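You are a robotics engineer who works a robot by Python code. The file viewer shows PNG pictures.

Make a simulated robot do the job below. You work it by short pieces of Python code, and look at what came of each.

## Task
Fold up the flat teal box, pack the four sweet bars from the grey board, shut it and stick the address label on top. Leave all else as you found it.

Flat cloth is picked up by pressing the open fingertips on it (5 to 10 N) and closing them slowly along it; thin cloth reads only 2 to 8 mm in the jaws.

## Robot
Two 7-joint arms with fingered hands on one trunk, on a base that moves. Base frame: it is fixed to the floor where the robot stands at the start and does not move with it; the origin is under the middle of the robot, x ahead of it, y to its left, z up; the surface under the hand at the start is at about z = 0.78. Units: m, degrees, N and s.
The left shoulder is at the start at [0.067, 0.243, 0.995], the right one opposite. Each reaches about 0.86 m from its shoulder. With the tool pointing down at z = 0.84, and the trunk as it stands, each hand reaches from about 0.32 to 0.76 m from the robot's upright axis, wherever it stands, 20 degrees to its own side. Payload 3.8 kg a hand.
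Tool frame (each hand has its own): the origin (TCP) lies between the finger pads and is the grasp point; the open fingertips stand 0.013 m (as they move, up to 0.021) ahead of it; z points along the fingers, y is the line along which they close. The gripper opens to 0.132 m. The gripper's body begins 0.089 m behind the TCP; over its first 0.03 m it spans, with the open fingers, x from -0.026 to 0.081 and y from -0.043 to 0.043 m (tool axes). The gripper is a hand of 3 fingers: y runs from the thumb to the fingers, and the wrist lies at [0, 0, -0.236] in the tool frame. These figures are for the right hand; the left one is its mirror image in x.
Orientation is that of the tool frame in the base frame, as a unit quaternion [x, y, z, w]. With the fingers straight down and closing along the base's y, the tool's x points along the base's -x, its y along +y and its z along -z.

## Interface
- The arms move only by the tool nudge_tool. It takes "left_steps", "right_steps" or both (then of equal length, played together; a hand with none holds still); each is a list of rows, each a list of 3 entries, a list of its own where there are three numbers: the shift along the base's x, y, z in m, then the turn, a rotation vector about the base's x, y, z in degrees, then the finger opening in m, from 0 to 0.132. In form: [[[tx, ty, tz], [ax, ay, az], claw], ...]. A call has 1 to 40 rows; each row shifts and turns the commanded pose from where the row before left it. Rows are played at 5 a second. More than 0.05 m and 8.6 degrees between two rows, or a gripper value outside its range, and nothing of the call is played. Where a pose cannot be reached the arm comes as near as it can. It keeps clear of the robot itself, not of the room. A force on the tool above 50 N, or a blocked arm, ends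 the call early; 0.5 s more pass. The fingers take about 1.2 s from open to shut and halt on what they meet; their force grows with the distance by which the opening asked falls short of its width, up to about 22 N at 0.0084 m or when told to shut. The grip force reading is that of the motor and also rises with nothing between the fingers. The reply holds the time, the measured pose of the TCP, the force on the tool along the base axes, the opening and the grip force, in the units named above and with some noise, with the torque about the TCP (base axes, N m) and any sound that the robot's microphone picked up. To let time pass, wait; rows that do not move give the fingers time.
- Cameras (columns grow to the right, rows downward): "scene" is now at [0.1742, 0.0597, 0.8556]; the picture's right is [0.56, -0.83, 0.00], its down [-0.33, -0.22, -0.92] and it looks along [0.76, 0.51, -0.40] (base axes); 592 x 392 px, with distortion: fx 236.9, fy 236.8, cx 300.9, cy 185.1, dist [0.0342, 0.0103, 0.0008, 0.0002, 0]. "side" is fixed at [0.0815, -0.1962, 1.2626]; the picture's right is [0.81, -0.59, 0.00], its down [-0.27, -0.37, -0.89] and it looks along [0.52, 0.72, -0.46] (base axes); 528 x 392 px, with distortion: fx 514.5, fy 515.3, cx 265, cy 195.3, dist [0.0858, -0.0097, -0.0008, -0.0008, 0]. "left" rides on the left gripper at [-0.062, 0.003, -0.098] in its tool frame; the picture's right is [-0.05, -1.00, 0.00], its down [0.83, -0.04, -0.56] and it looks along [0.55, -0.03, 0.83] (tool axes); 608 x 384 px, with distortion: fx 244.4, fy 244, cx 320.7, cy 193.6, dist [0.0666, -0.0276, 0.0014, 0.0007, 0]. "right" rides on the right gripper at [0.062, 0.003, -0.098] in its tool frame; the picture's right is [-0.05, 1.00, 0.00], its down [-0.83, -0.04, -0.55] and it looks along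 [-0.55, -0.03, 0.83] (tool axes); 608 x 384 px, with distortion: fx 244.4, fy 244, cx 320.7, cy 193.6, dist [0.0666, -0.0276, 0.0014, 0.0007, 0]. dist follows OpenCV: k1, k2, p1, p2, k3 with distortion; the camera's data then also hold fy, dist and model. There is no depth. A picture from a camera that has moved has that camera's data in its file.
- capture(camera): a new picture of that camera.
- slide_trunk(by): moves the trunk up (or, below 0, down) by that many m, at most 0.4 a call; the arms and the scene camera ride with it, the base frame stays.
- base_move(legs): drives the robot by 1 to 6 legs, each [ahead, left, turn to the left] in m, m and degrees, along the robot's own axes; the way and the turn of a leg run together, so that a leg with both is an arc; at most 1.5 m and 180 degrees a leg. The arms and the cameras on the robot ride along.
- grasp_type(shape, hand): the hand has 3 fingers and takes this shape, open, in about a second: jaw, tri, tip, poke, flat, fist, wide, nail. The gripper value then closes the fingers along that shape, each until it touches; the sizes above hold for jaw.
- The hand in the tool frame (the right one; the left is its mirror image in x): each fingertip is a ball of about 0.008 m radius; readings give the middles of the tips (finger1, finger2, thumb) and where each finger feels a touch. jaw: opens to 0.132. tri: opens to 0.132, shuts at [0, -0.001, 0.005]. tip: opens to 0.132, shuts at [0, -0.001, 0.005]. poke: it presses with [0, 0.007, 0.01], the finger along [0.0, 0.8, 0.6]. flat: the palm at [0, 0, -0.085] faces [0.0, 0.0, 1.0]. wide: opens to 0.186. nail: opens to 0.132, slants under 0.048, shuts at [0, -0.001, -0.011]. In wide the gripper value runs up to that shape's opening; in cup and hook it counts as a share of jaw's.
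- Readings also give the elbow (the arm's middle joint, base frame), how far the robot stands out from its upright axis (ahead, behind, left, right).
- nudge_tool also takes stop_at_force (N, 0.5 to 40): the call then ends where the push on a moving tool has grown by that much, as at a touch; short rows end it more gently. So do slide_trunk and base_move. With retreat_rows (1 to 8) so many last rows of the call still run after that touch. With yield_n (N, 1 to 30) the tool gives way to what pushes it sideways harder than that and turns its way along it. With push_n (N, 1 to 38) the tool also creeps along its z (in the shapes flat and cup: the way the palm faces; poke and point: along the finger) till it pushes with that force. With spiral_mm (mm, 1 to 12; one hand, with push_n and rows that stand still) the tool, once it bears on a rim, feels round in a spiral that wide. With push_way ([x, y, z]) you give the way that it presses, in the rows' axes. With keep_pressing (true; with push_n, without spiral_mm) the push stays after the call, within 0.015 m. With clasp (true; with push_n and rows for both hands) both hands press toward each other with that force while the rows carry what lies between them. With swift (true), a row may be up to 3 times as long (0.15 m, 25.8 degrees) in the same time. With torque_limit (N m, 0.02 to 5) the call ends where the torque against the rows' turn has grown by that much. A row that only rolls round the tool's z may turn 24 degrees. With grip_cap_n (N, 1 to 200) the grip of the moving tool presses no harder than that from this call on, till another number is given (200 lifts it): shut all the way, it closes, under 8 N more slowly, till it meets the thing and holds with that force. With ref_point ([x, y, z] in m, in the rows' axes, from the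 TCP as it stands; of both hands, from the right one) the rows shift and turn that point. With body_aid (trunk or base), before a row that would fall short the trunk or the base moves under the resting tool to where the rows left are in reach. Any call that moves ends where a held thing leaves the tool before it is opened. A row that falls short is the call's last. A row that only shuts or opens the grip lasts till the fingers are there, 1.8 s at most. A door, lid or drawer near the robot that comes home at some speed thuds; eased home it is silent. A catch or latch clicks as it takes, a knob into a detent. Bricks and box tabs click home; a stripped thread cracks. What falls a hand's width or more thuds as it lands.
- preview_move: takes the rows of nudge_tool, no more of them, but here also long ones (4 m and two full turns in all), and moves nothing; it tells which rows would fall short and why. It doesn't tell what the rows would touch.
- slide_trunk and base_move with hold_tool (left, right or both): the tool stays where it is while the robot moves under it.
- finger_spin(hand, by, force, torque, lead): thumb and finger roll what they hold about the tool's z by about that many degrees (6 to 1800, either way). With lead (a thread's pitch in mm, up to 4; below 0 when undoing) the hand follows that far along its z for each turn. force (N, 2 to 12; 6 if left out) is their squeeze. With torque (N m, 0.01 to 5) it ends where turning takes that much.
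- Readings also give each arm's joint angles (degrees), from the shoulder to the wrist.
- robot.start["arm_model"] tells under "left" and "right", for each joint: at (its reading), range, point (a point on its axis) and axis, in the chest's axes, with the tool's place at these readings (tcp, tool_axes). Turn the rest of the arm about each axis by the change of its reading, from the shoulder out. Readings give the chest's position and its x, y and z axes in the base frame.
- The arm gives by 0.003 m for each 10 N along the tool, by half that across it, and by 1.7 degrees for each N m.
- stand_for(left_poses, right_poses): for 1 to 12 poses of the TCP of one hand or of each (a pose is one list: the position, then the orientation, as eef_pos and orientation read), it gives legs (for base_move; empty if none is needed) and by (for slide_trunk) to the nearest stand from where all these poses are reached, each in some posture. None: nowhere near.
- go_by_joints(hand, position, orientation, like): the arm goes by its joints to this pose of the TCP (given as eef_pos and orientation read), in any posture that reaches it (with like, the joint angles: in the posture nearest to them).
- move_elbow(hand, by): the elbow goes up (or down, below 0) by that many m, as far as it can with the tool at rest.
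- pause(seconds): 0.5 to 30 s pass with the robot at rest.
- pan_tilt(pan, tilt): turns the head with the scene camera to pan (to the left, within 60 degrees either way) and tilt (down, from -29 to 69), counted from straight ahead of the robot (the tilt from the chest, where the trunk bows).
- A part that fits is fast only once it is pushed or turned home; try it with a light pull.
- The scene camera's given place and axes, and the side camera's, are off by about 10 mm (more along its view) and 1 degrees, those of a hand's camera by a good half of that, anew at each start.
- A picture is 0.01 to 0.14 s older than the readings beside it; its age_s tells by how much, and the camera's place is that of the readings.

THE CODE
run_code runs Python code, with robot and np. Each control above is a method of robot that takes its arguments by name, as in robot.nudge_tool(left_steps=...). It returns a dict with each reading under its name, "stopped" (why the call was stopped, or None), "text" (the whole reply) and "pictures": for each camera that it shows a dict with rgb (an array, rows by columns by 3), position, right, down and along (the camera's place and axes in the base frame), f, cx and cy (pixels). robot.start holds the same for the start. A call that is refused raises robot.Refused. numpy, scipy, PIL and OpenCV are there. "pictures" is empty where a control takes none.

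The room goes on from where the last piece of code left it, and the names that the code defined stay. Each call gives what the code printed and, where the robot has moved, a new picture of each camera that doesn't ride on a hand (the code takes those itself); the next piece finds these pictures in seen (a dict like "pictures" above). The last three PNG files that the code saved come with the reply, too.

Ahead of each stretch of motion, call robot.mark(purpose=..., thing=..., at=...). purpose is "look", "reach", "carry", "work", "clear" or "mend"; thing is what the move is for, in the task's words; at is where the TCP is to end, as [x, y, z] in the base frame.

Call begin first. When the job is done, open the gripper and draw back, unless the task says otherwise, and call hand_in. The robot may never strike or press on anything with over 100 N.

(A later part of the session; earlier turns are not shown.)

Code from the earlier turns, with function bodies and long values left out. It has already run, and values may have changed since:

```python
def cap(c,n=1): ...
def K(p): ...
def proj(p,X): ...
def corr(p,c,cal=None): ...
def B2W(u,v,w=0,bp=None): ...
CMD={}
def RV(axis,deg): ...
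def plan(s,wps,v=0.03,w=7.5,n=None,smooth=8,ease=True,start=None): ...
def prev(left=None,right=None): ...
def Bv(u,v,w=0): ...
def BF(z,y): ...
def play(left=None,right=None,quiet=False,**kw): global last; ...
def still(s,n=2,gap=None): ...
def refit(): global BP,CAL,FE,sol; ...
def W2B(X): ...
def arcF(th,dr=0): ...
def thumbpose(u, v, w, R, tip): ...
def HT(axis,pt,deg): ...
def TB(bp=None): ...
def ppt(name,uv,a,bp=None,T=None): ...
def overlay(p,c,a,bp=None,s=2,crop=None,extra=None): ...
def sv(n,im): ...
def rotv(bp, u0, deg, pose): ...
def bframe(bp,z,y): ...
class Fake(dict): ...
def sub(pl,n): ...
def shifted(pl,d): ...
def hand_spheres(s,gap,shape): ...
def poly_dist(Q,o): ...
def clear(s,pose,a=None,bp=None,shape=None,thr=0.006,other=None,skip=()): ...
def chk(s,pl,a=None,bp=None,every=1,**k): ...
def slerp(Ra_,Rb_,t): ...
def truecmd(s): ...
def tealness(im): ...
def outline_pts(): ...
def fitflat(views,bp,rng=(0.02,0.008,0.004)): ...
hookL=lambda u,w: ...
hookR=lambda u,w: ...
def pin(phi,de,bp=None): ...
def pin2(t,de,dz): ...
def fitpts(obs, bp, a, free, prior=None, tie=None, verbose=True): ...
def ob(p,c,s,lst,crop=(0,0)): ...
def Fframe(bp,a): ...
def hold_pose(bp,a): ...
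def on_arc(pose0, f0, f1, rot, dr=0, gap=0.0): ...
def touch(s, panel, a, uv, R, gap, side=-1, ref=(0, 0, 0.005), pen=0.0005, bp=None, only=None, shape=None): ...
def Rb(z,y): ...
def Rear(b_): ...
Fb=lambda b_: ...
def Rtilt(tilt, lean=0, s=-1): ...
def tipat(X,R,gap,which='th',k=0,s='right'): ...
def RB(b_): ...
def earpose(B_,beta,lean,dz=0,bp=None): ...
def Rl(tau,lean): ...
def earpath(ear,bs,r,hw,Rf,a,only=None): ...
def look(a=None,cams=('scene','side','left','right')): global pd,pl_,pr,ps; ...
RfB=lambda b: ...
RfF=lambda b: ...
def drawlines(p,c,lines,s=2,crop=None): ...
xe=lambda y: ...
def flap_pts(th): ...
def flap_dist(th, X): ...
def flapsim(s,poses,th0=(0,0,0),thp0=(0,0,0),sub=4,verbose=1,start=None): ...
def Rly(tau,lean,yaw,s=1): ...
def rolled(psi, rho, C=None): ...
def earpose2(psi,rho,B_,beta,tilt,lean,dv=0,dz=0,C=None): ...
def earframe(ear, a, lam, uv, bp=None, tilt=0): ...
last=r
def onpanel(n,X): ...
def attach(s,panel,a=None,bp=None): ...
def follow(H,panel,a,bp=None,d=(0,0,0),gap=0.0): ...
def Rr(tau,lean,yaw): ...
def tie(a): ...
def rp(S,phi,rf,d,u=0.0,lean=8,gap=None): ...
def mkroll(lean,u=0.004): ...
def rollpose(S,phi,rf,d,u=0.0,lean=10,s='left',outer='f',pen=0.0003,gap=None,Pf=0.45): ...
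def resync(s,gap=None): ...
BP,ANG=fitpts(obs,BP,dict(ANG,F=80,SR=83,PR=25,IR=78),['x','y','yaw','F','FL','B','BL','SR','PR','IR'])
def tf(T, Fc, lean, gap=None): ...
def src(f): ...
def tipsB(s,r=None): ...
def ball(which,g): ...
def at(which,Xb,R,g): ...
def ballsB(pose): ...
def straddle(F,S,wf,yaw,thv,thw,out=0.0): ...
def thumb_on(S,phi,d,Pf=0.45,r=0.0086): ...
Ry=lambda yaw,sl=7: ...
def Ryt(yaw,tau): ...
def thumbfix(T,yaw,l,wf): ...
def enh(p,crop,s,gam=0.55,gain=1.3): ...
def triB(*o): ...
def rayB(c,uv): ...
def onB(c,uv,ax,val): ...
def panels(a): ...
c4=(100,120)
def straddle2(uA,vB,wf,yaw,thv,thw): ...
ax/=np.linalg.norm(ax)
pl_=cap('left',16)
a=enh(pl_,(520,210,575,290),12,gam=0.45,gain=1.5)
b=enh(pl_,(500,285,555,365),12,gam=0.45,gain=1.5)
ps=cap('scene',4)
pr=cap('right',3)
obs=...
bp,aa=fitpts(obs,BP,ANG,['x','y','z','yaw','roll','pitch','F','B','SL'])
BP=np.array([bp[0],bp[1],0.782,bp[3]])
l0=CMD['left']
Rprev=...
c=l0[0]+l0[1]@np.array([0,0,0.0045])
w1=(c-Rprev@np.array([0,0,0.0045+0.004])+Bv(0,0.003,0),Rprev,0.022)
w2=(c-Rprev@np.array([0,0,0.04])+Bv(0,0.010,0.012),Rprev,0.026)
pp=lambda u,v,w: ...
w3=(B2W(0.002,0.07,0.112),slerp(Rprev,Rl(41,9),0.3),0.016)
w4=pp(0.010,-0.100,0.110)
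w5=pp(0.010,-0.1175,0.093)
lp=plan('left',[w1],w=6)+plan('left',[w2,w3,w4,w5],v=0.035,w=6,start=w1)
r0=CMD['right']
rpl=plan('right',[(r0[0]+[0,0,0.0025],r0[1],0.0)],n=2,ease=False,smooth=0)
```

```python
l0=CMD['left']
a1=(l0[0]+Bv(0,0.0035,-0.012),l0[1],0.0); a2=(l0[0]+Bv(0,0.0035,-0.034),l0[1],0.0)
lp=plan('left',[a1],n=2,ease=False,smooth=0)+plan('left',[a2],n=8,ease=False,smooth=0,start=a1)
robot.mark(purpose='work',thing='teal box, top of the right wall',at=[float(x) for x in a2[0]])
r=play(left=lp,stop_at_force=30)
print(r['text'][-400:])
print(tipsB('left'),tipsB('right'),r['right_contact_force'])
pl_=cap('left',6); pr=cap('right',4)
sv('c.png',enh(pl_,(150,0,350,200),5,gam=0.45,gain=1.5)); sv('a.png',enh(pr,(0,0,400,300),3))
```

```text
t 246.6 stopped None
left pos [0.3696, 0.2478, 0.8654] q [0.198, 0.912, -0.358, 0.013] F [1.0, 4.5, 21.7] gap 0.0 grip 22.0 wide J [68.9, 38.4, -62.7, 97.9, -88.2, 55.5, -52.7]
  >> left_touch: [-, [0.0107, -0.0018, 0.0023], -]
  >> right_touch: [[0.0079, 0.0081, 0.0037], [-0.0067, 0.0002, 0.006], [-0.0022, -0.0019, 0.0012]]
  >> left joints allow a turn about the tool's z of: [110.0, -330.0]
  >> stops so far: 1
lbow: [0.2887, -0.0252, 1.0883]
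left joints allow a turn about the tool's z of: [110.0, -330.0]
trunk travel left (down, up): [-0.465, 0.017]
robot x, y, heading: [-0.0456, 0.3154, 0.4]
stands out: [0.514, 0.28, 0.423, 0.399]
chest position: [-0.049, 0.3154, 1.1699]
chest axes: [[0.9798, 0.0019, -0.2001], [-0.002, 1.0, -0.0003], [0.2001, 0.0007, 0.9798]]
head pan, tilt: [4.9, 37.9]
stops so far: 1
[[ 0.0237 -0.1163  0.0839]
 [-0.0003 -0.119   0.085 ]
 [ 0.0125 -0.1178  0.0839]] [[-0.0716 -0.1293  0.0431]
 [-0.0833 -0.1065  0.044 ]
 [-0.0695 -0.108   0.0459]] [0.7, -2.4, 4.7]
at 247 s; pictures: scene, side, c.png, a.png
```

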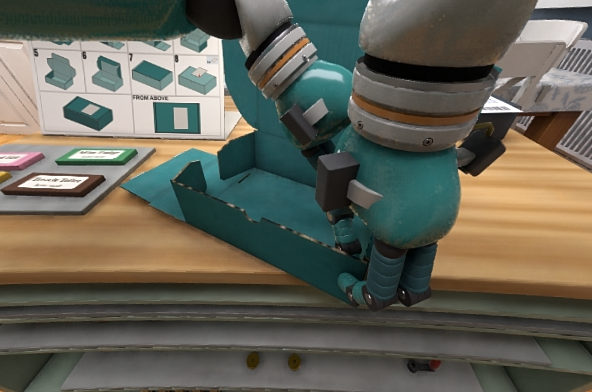

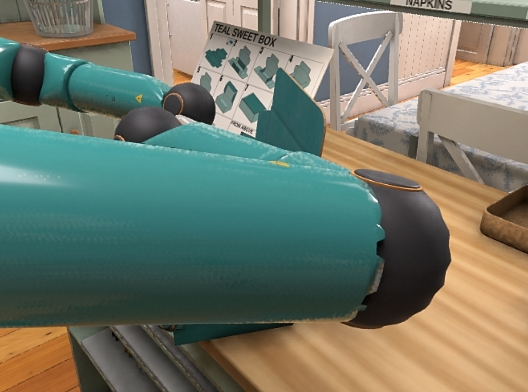

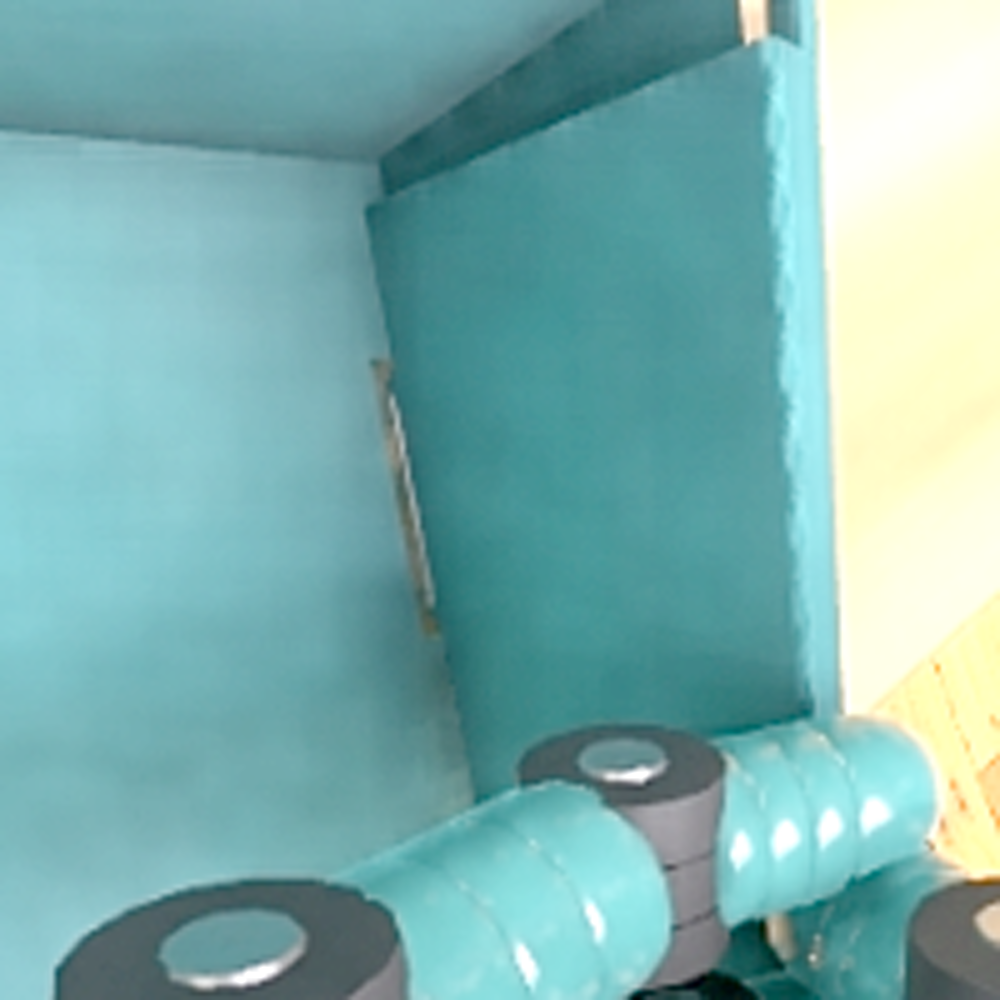

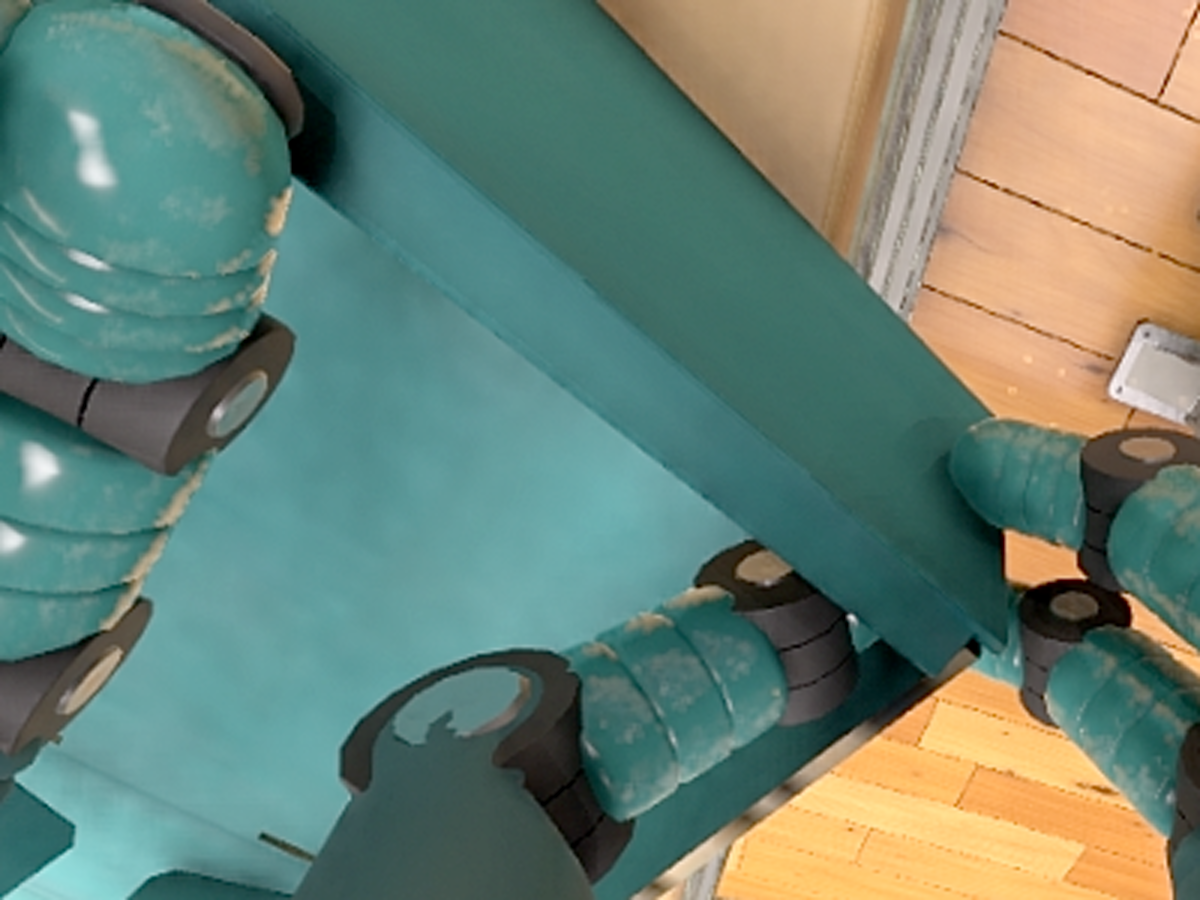

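```python
r0=CMD['right']; rpl=plan('right',[(r0[0]+[0,0,-0.0015],r0[1],0.0)],n=3,ease=False,smooth=0)
robot.mark(purpose='work',thing='teal box, right inner wall',at=[float(x) for x in rpl[-1][0]])
r=play(right=rpl,grip_cap_n=9)
print(tipsB('left'),tipsB('right'),r['left_contact_force'])
l0=CMD['left']; a2=(l0[0]+Bv(0,0.004,-0.005),l0[1],0.0)
robot.mark(purpose='work',thing='teal box, top of the right wall',at=[float(x) for x in a2[0]])
lp=plan('left',[a2],n=3,ease=False,smooth=0)
r=play(left=lp+[lp[-1]]*2)
print(tipsB('left'),tipsB('right'),r['right_contact_force'],r['right_grasp_force'])
pl_=cap('left',6); pr=cap('right',4)
sv('c.png',enh(pl_,(150,0,350,200),5,gam=0.45,gain=1.5)); sv('a.png',enh(pr,(0,0,400,300),3))
```

```text
t 247.7 stopped None
right pos [0.292, 0.2813, 0.8293] q [0.85, -0.526, 0.011, -0.026] F [-0.6, -2.9, 5.8] gap 0.0073 grip 9.1 jaw J [78.5, 38.4, -76.9, 119.1, -111.4, 85.6, 70.5]
  >> left_touch: [-, [0.0114, -0.0015, 0.0026], -]
  >> right_touch: [[0.008, 0.0087, 0.0058], [-0.0068, 0.0, 0.003], [-0.0022, -0.0018, 0.0014]]
  >> right joints allow a turn about the tool's z of: [120.0, -250.0]
  >> stops so far: 1
[[ 0.0237 -0.1163  0.0838]
 [-0.0003 -0.119   0.0848]
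 [ 0.0125 -0.1178  0.0837]] [[-0.0726 -0.1295  0.0408]
 [-0.0847 -0.1067  0.0441]
 [-0.068  -0.1063  0.0469]] [1.5, 4.9, 20.6]
t 248.9 stopped None
left pos [0.3697, 0.2488, 0.8644] q [0.198, 0.91, -0.364, 0.013] F [0.4, 2.9, 27.9] gap 0.0 grip 21.3 wide J [68.3, 38.6, -62.4, 97.4, -87.3, 55.3, -54.0]
  >> left_mean force: [0.62, 3.76, 26.87]
  >> left_touch: [-, [0.0114, -0.0013, 0.0035], -]
  >> right_mean force: [0.15, -1.39, 4.81]
  >> right_touch: [[0.0078, 0.0083, 0.0054], [-0.0074, 0.0002, 0.0037], [-0.0008, -0.0025, 0.0011]]
  >> left joints allow a turn about the tool's z of: [110.0, -230.0]
  >> stops so far: 1
[[ 0.0235 -0.1159  0.0837]
 [-0.0011 -0.1163  0.0839]
 [ 0.0122 -0.1168  0.0829]] [[-0.0723 -0.1296  0.0397]
 [-0.0838 -0.1074  0.0424]
 [-0.0677 -0.1064  0.0459]] [-0.4, -2.0, 4.6] 9.3
at 249 s; pictures: scene, side, c.png, a.png
```

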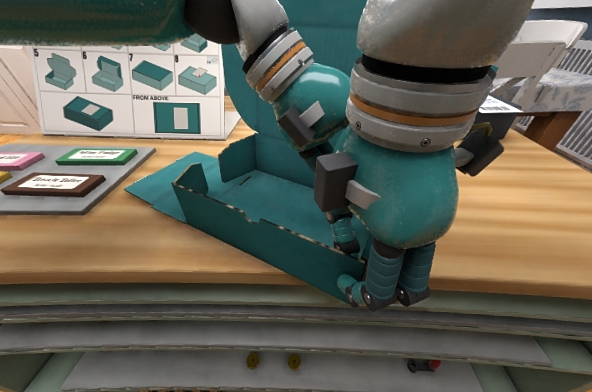

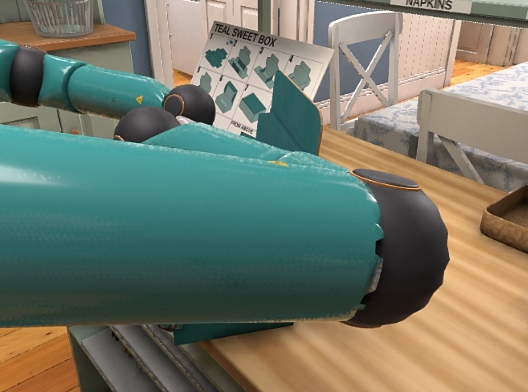

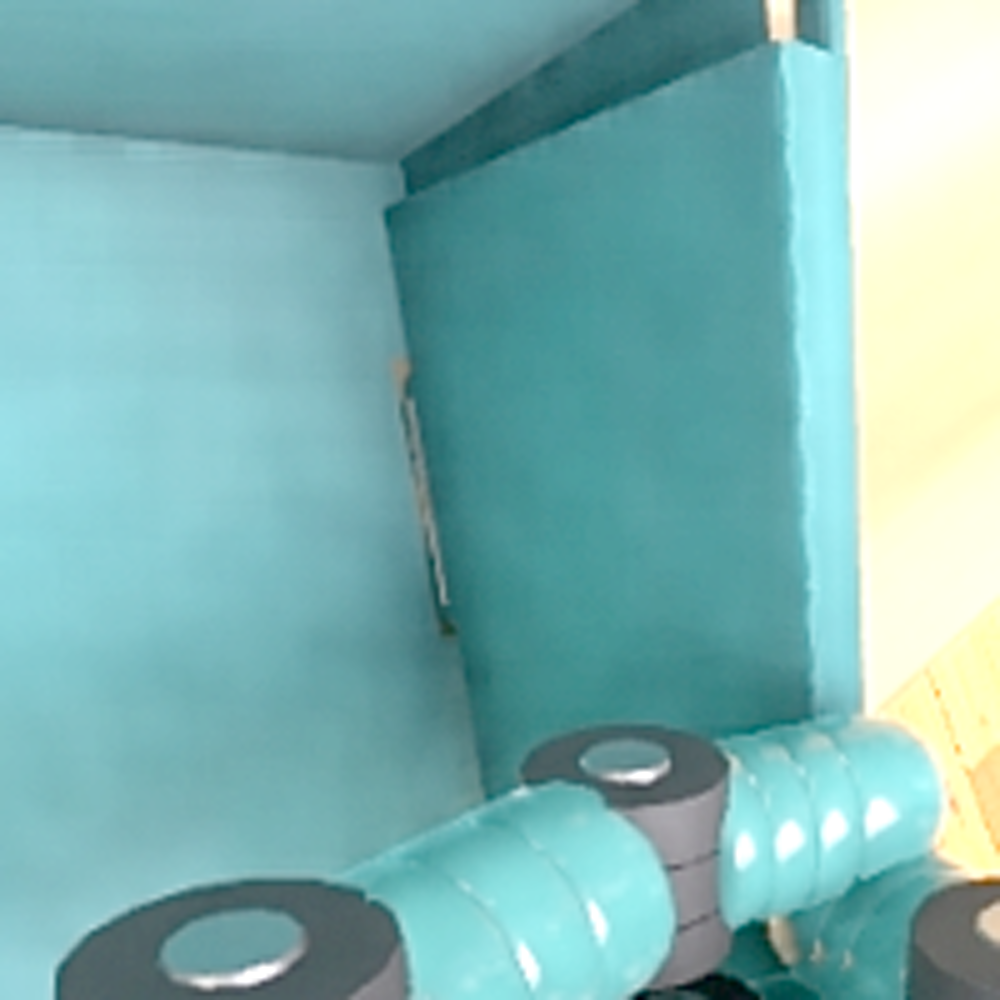

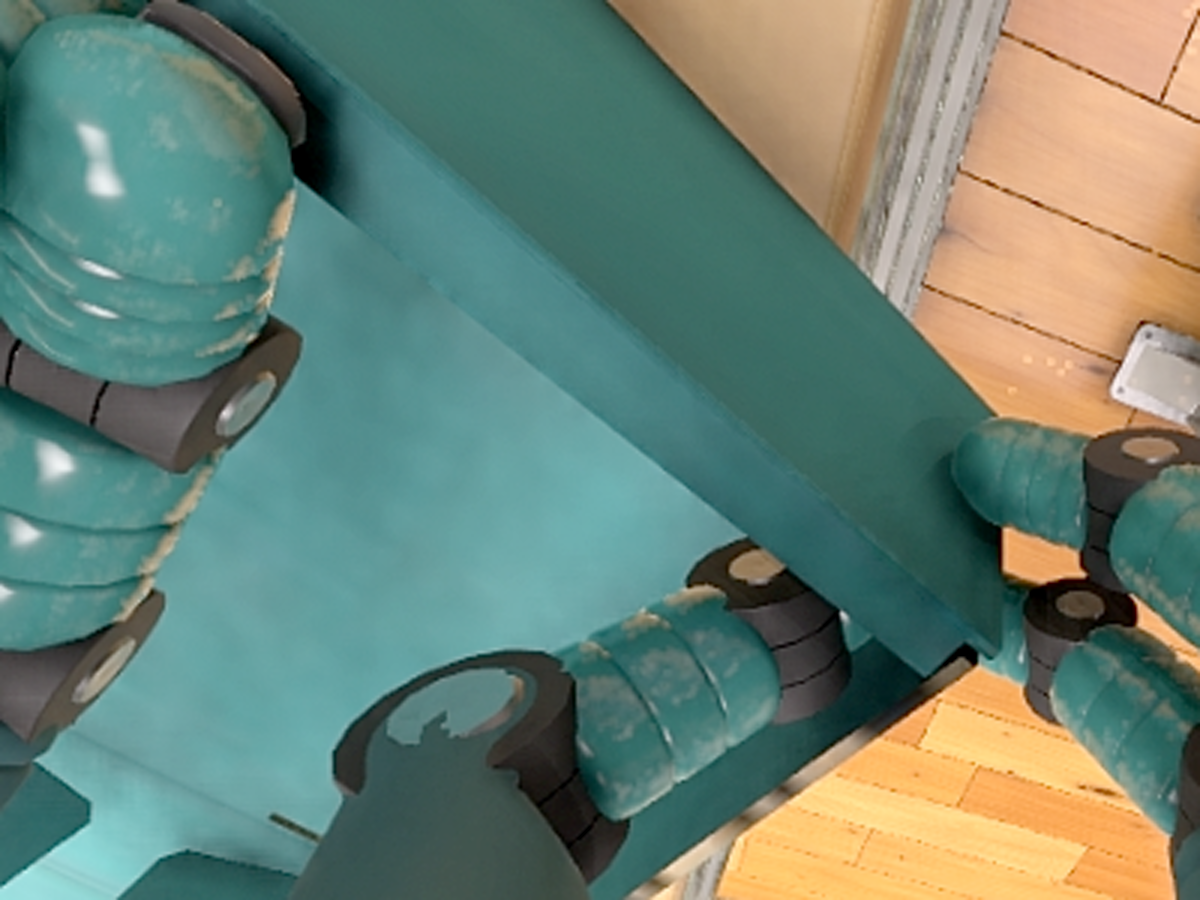

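```python
l0=CMD['left']; a2=(l0[0]+Bv(0,0.005,-0.006),l0[1],0.0)
robot.mark(purpose='work',thing='teal box, top of the right wall',at=[float(x) for x in a2[0]])
lp=plan('left',[a2],n=3,ease=False,smooth=0)
r=play(left=lp+[lp[-1]]*3)
print(tipsB('left'),tipsB('right'),r['right_contact_force'],r['right_grasp_force'])
pl_=cap('left',6); pr=cap('right',4); ps=cap('scene',3); pd=cap('side',3)
sv('c.png',enh(pl_,(150,0,350,200),5,gam=0.45,gain=1.5)); sv('a.png',enh(pr,(0,0,400,300),3)); sv('b.png',overlay(ps,'scene',{**ANG,'B':84},s=4,crop=(100,120,400,330)))
```

```text
t 250.2 stopped None
left pos [0.3705, 0.2515, 0.8622] q [0.197, 0.908, -0.369, 0.013] F [-1.3, 0.1, 35.1] gap 0.0 grip 21.6 wide J [67.7, 38.8, -62.1, 97.0, -86.6, 55.0, -55.4]
  >> left_mean force: [-1.42, 0.27, 35.27]
  >> right_mean force: [0.63, 0.04, 3.4]
  >> right_touch: [[0.0076, 0.0074, 0.0049], [-0.0065, -0.0006, 0.0029], [0.0002, -0.0025, 0.001]]
  >> left joints allow a turn about the tool's z of: [110.0, -230.0]
  >> stops so far: 1
[[ 0.023  -0.1134  0.0825]
 [-0.0012 -0.1154  0.0827]
 [ 0.0109 -0.1152  0.0815]] [[-0.0712 -0.1287  0.0421]
 [-0.0846 -0.1063  0.0433]
 [-0.0671 -0.1061  0.0456]] [0.2, -0.1, 2.7] 9.1
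at 250 s; pictures: scene, side, c.png, a.png, b.png
```

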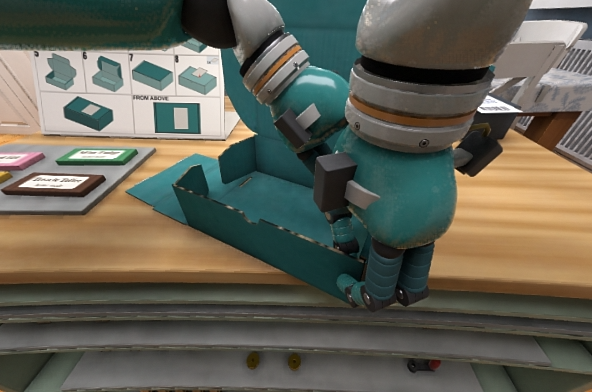

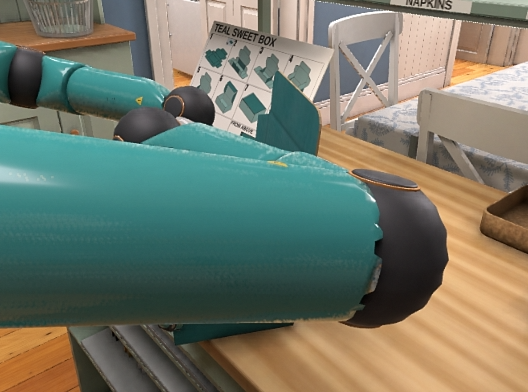

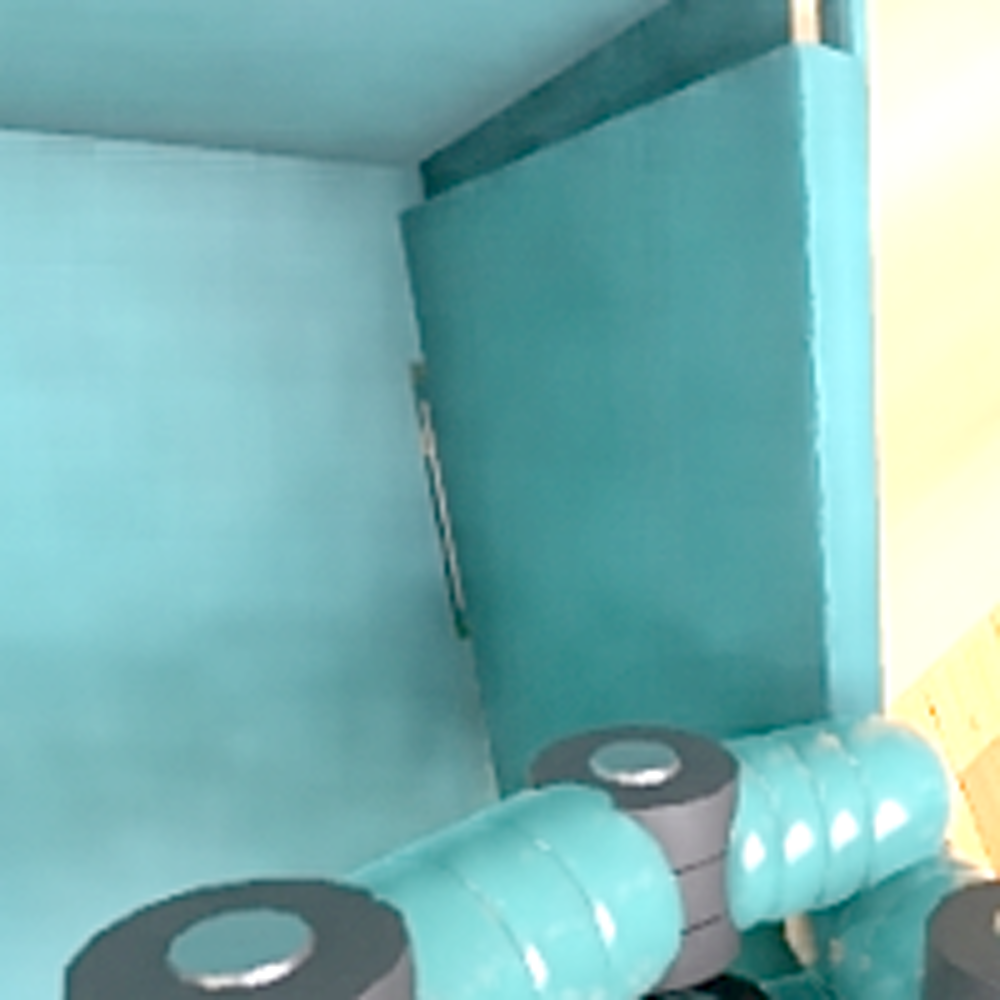

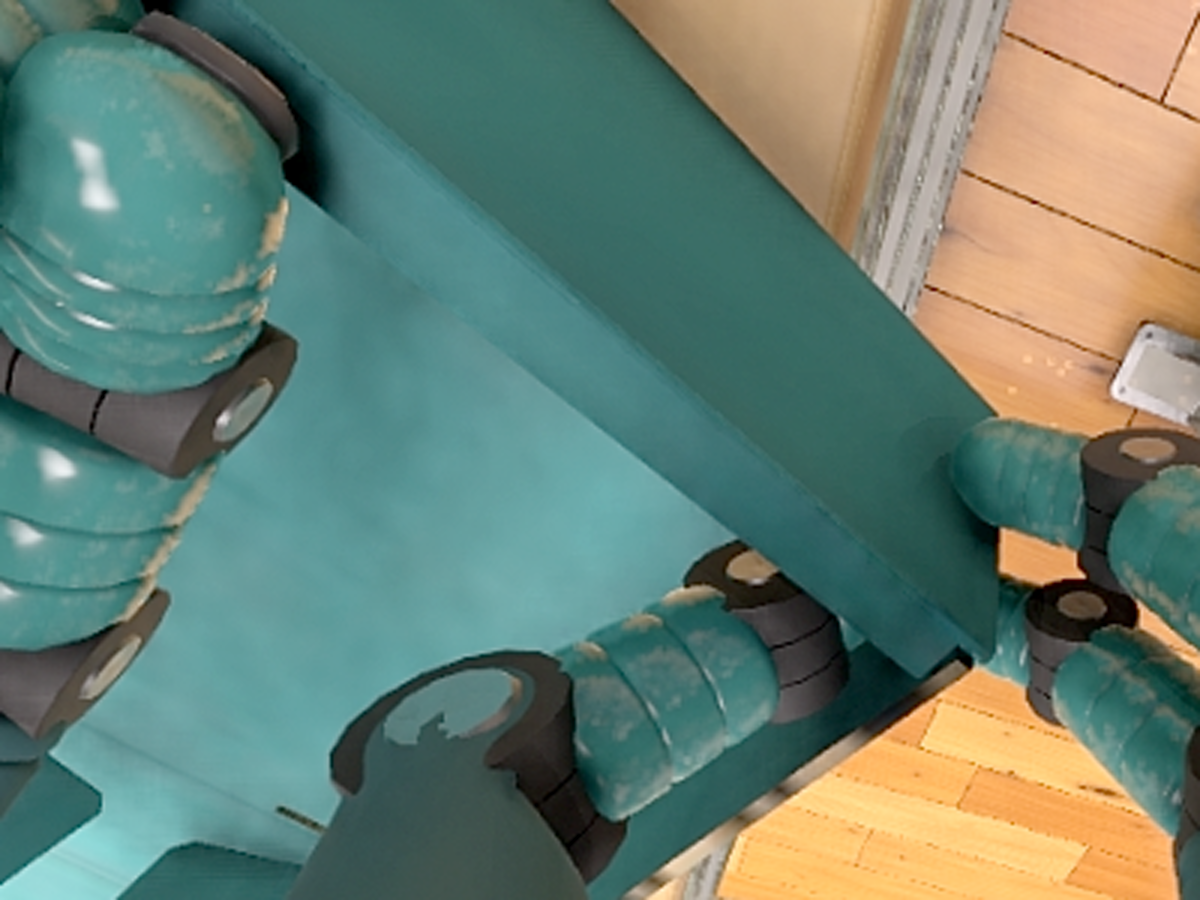

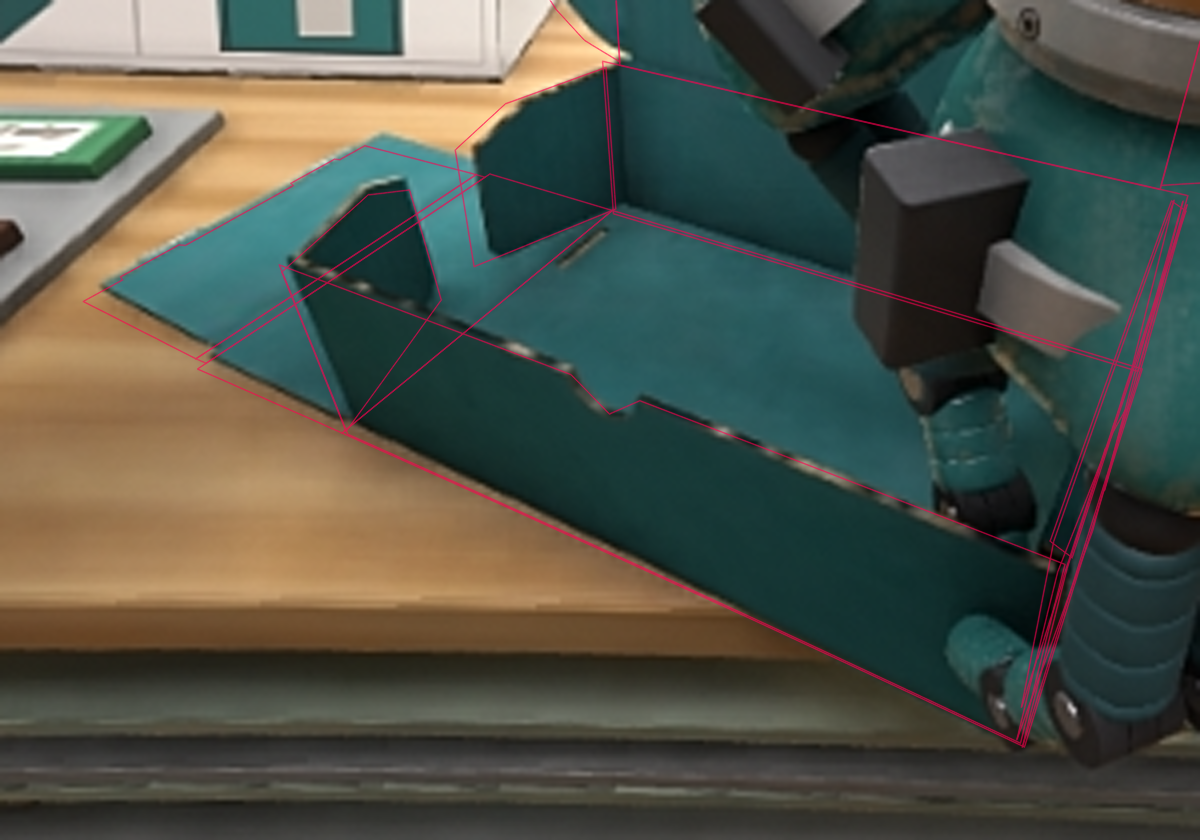

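```python
robot.mark(purpose='work',thing='teal box, right inner wall',at=[float(x) for x in CMD['right'][0]])
r=play(right=still('right',4,0.0),grip_cap_n=200)
print(r['text'])
pl_=cap('left',12)
sv('c.png',enh(pl_,(215,25,275,140),9,gam=0.5,gain=1.6))
```

```text
t 251.3 stopped None
right pos [0.2921, 0.2815, 0.8279] q [0.851, -0.525, 0.012, -0.025] F [1.4, 1.3, 2.1] gap 0.0064 grip 22.1 jaw J [78.5, 38.2, -77.0, 118.9, -111.5, 85.6, 70.4]
  >> left_mean force: [-1.63, 0.04, 35.08]
  >> right_mean force: [1.17, 0.09, 2.46]
  >> right_touch: [[0.0071, 0.0088, 0.0054], [-0.0073, 0.0001, 0.0031], [0.0003, -0.0024, 0.0008]]
  >> right joints allow a turn about the tool's z of: [120.0, -250.0]
  >> stops so far: 1
time: 251.3
left_eef_pos: [0.3705, 0.2516, 0.8621]
left_orientation: [0.197, 0.908, -0.369, 0.013]
left_contact_force: [-1.6, 0.7, 35.5]
left_mean force: [-1.63, 0.04, 35.08]
left_ft_torque: [-0.23, 0.28, -0.01]
left_finger_gap: 0.0
left_grasp_force: 22.5
left_shape: wide
left_fingertips: [[-0.012, -0.0021, 0.0015], [0.0118, -0.0062, -0.0005], [0.0001, -0.004, 0.0018]]
left_joint angles: [67.7, 38.8, -62.1, 97.0, -86.6, 55.0, -55.4]
left_elbow: [0.2638, 0.674, 1.0452]
right_eef_pos: [0.2921, 0.2815, 0.8279]
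right_orientation: [0.851, -0.525, 0.012, -0.025]
right_contact_force: [1.4, 1.3, 2.1]
right_mean force: [1.17, 0.09, 2.46]
right_ft_torque: [-0.1, 0.05, 0.04]
right_finger_gap: 0.0064
right_grasp_force: 22.1
right_shape: jaw
right_fingertips: [[0.0115, 0.0114, 0.0042], [-0.0117, 0.0034, 0.0034], [-0.0003, -0.0073, 0.001]]
right_touch: [[0.0071, 0.0088, 0.0054], [-0.0073, 0.0001, 0.0031], [0.0003, -0.0024, 0.0008]]
right_joint angles: [78.5, 38.2, -77.0, 118.9, -111.5, 85.6, 70.4]
right_elbow: [0.2916, -0.0239, 1.09]
right joints allow a turn about the tool's z of: [120.0, -250.0]
trunk travel left (down, up): [-0.465, 0.017]
robot x, y, heading: [-0.0456, 0.3154, 0.4]
stands out: [0.517, 0.28, 0.428, 0.397]
chest position: [-0.0487, 0.3133, 1.1684]
chest axes: [[0.9798, 0.0019, -0.1997], [-0.002, 1.0, -0.0003], [0.1997, 0.0007, 0.9798]]
head pan, tilt: [4.9, 37.9]
stops so far: 1
at 251 s; pictures: scene, side, c.png
```

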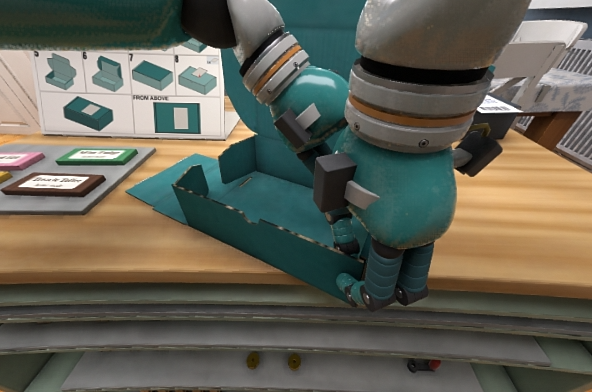

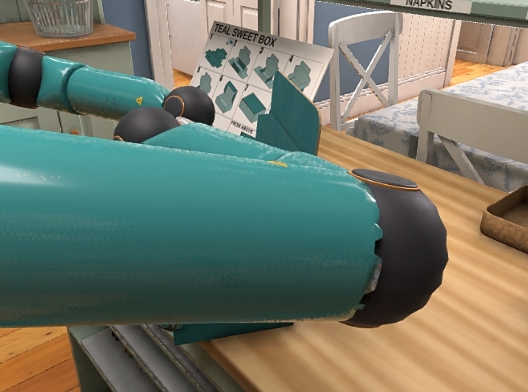

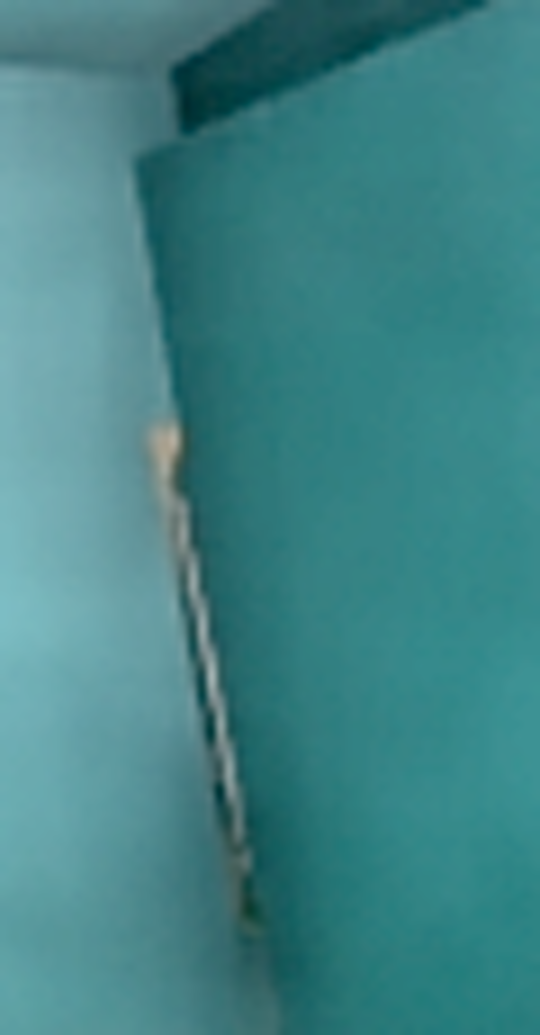

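```python
pr=cap('right',12); pl_=cap('left',12); ps=cap('scene',6); pd=cap('side',3)
cr=corr(pr,'right'); cl=corr(pl_,'left')
X0=B2W(-0.0755,-0.117,0.075)
J=np.array([(proj(cr,X0+Bv(*d)*0.001)-proj(cr,X0)) for d in ((1,0,0),(0,1,0),(0,0,1))]); print('px per mm (u,v,w)',J.round(2).tolist())
print('change',np.linalg.solve(J[1:].T,[-2.4,-2.0]))
for du in (2.5,3.5,4.5): print(du,'before',np.linalg.solve(J[1:].T,np.array([-22.6,9.3])-du*J[0]).round(1),'now',np.linalg.solve(J[1:].T,np.array([-25,7.5])-du*J[0]).round(1))
sv('a.png',enh(pr,(280,185,350,245),14,gam=0.45,gain=1.6)); sv('c.png',enh(pl_,(280,0,350,50),14,gam=0.6,gain=1.4))
sv('b.png',overlay(pd,'side',{**ANG,'B':82},s=4,crop=(200,50,350,200)))
```

```text
px per mm (u,v,w) [[-2.09, -1.61], [-1.98, 1.45], [-0.25, 1.98]]
change [ 1.4831 -2.0895]
2.5 before [8.8 0.3] now [10.2 -1.6]
3.5 before [7.5 2.1] now [8.9 0.1]
4.5 before [6.2 3.8] now [7.7 1.8]
at 251 s; pictures: a.png, c.png, b.png
```

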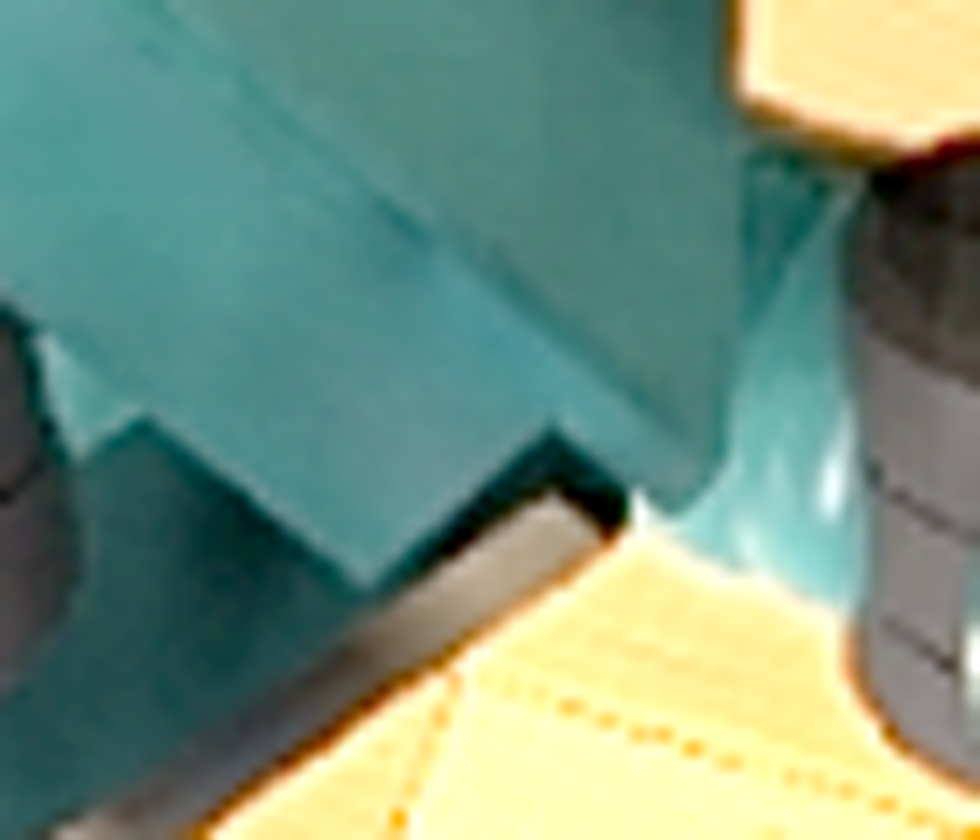

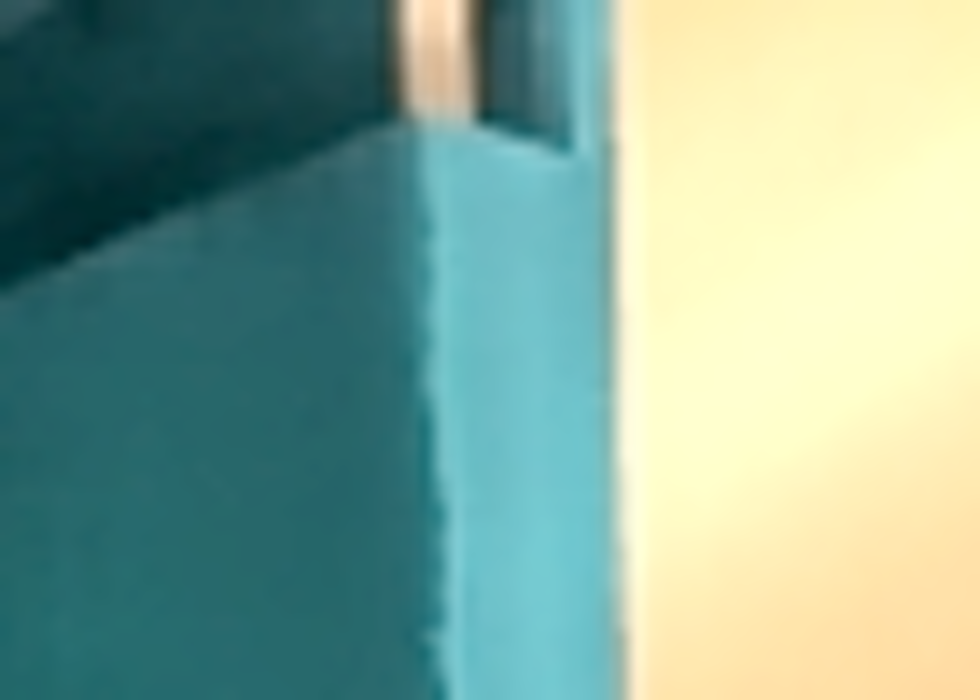

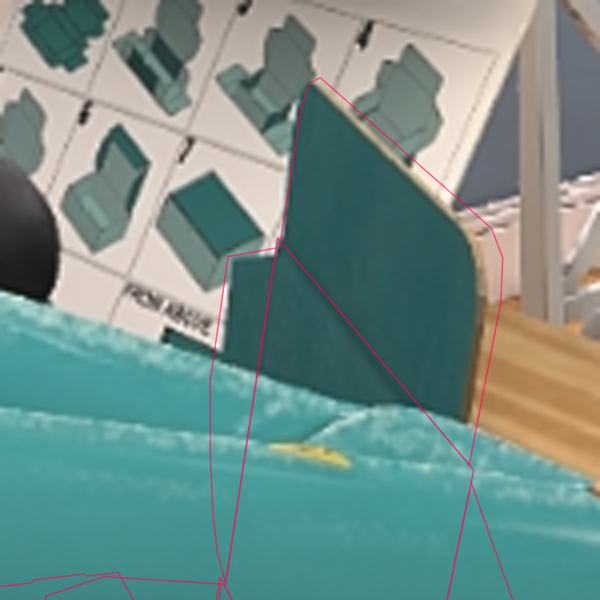

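```python
pl_before=pl_
r0=CMD['right']; pe=(r0[0]-r0[1][:,1]*0.0045+[0,0,0.0008],r0[1],0.017)
robot.mark(purpose='work',thing='teal box, right tabs',at=[float(x) for x in pe[0]])
rpl=[[r0[0]+(pe[0]-r0[0])*0.4,r0[1],0.011],list(pe),list(pe),list(pe)]
r=play(right=rpl)
print(tipsB('right'),r['left_contact_force'])
pl_=cap('left',12); pr=cap('right',6)
sv('c.png',np.hstack([enh(pl_before,(215,25,275,140),8,gam=0.5,gain=1.6),enh(pl_,(215,25,275,140),8,gam=0.5,gain=1.6)])); sv('a.png',enh(pr,(200,100,400,300),4))
```

```text
t 252.5 stopped None
right pos [0.2954, 0.2834, 0.8286] q [0.851, -0.525, 0.013, -0.026] F [0.4, -1.7, 0.0] gap 0.0155 grip 0.1 jaw J [78.7, 37.9, -76.9, 118.2, -111.4, 85.5, 70.0]
  >> left_mean force: [-1.14, 0.25, 34.36]
  >> left_touch: [-, -, [0.0023, -0.0044, 0.0044]]
  >> right_mean force: [-0.54, -0.69, 1.02]
  >> right_touch: [[0.0076, 0.0121, 0.0041], [-0.0063, 0.0038, 0.0038], -]
  >> right joints allow a turn about the tool's z of: [120.0, -250.0]
  >> heard: click, click
  >> stops so far: 1
[[-0.0728 -0.129   0.0404]
 [-0.0847 -0.1072  0.0423]
 [-0.0636 -0.1     0.0458]] [-0.9, 0.0, 34.0]
at 252 s; pictures: scene, side, c.png, a.png
```

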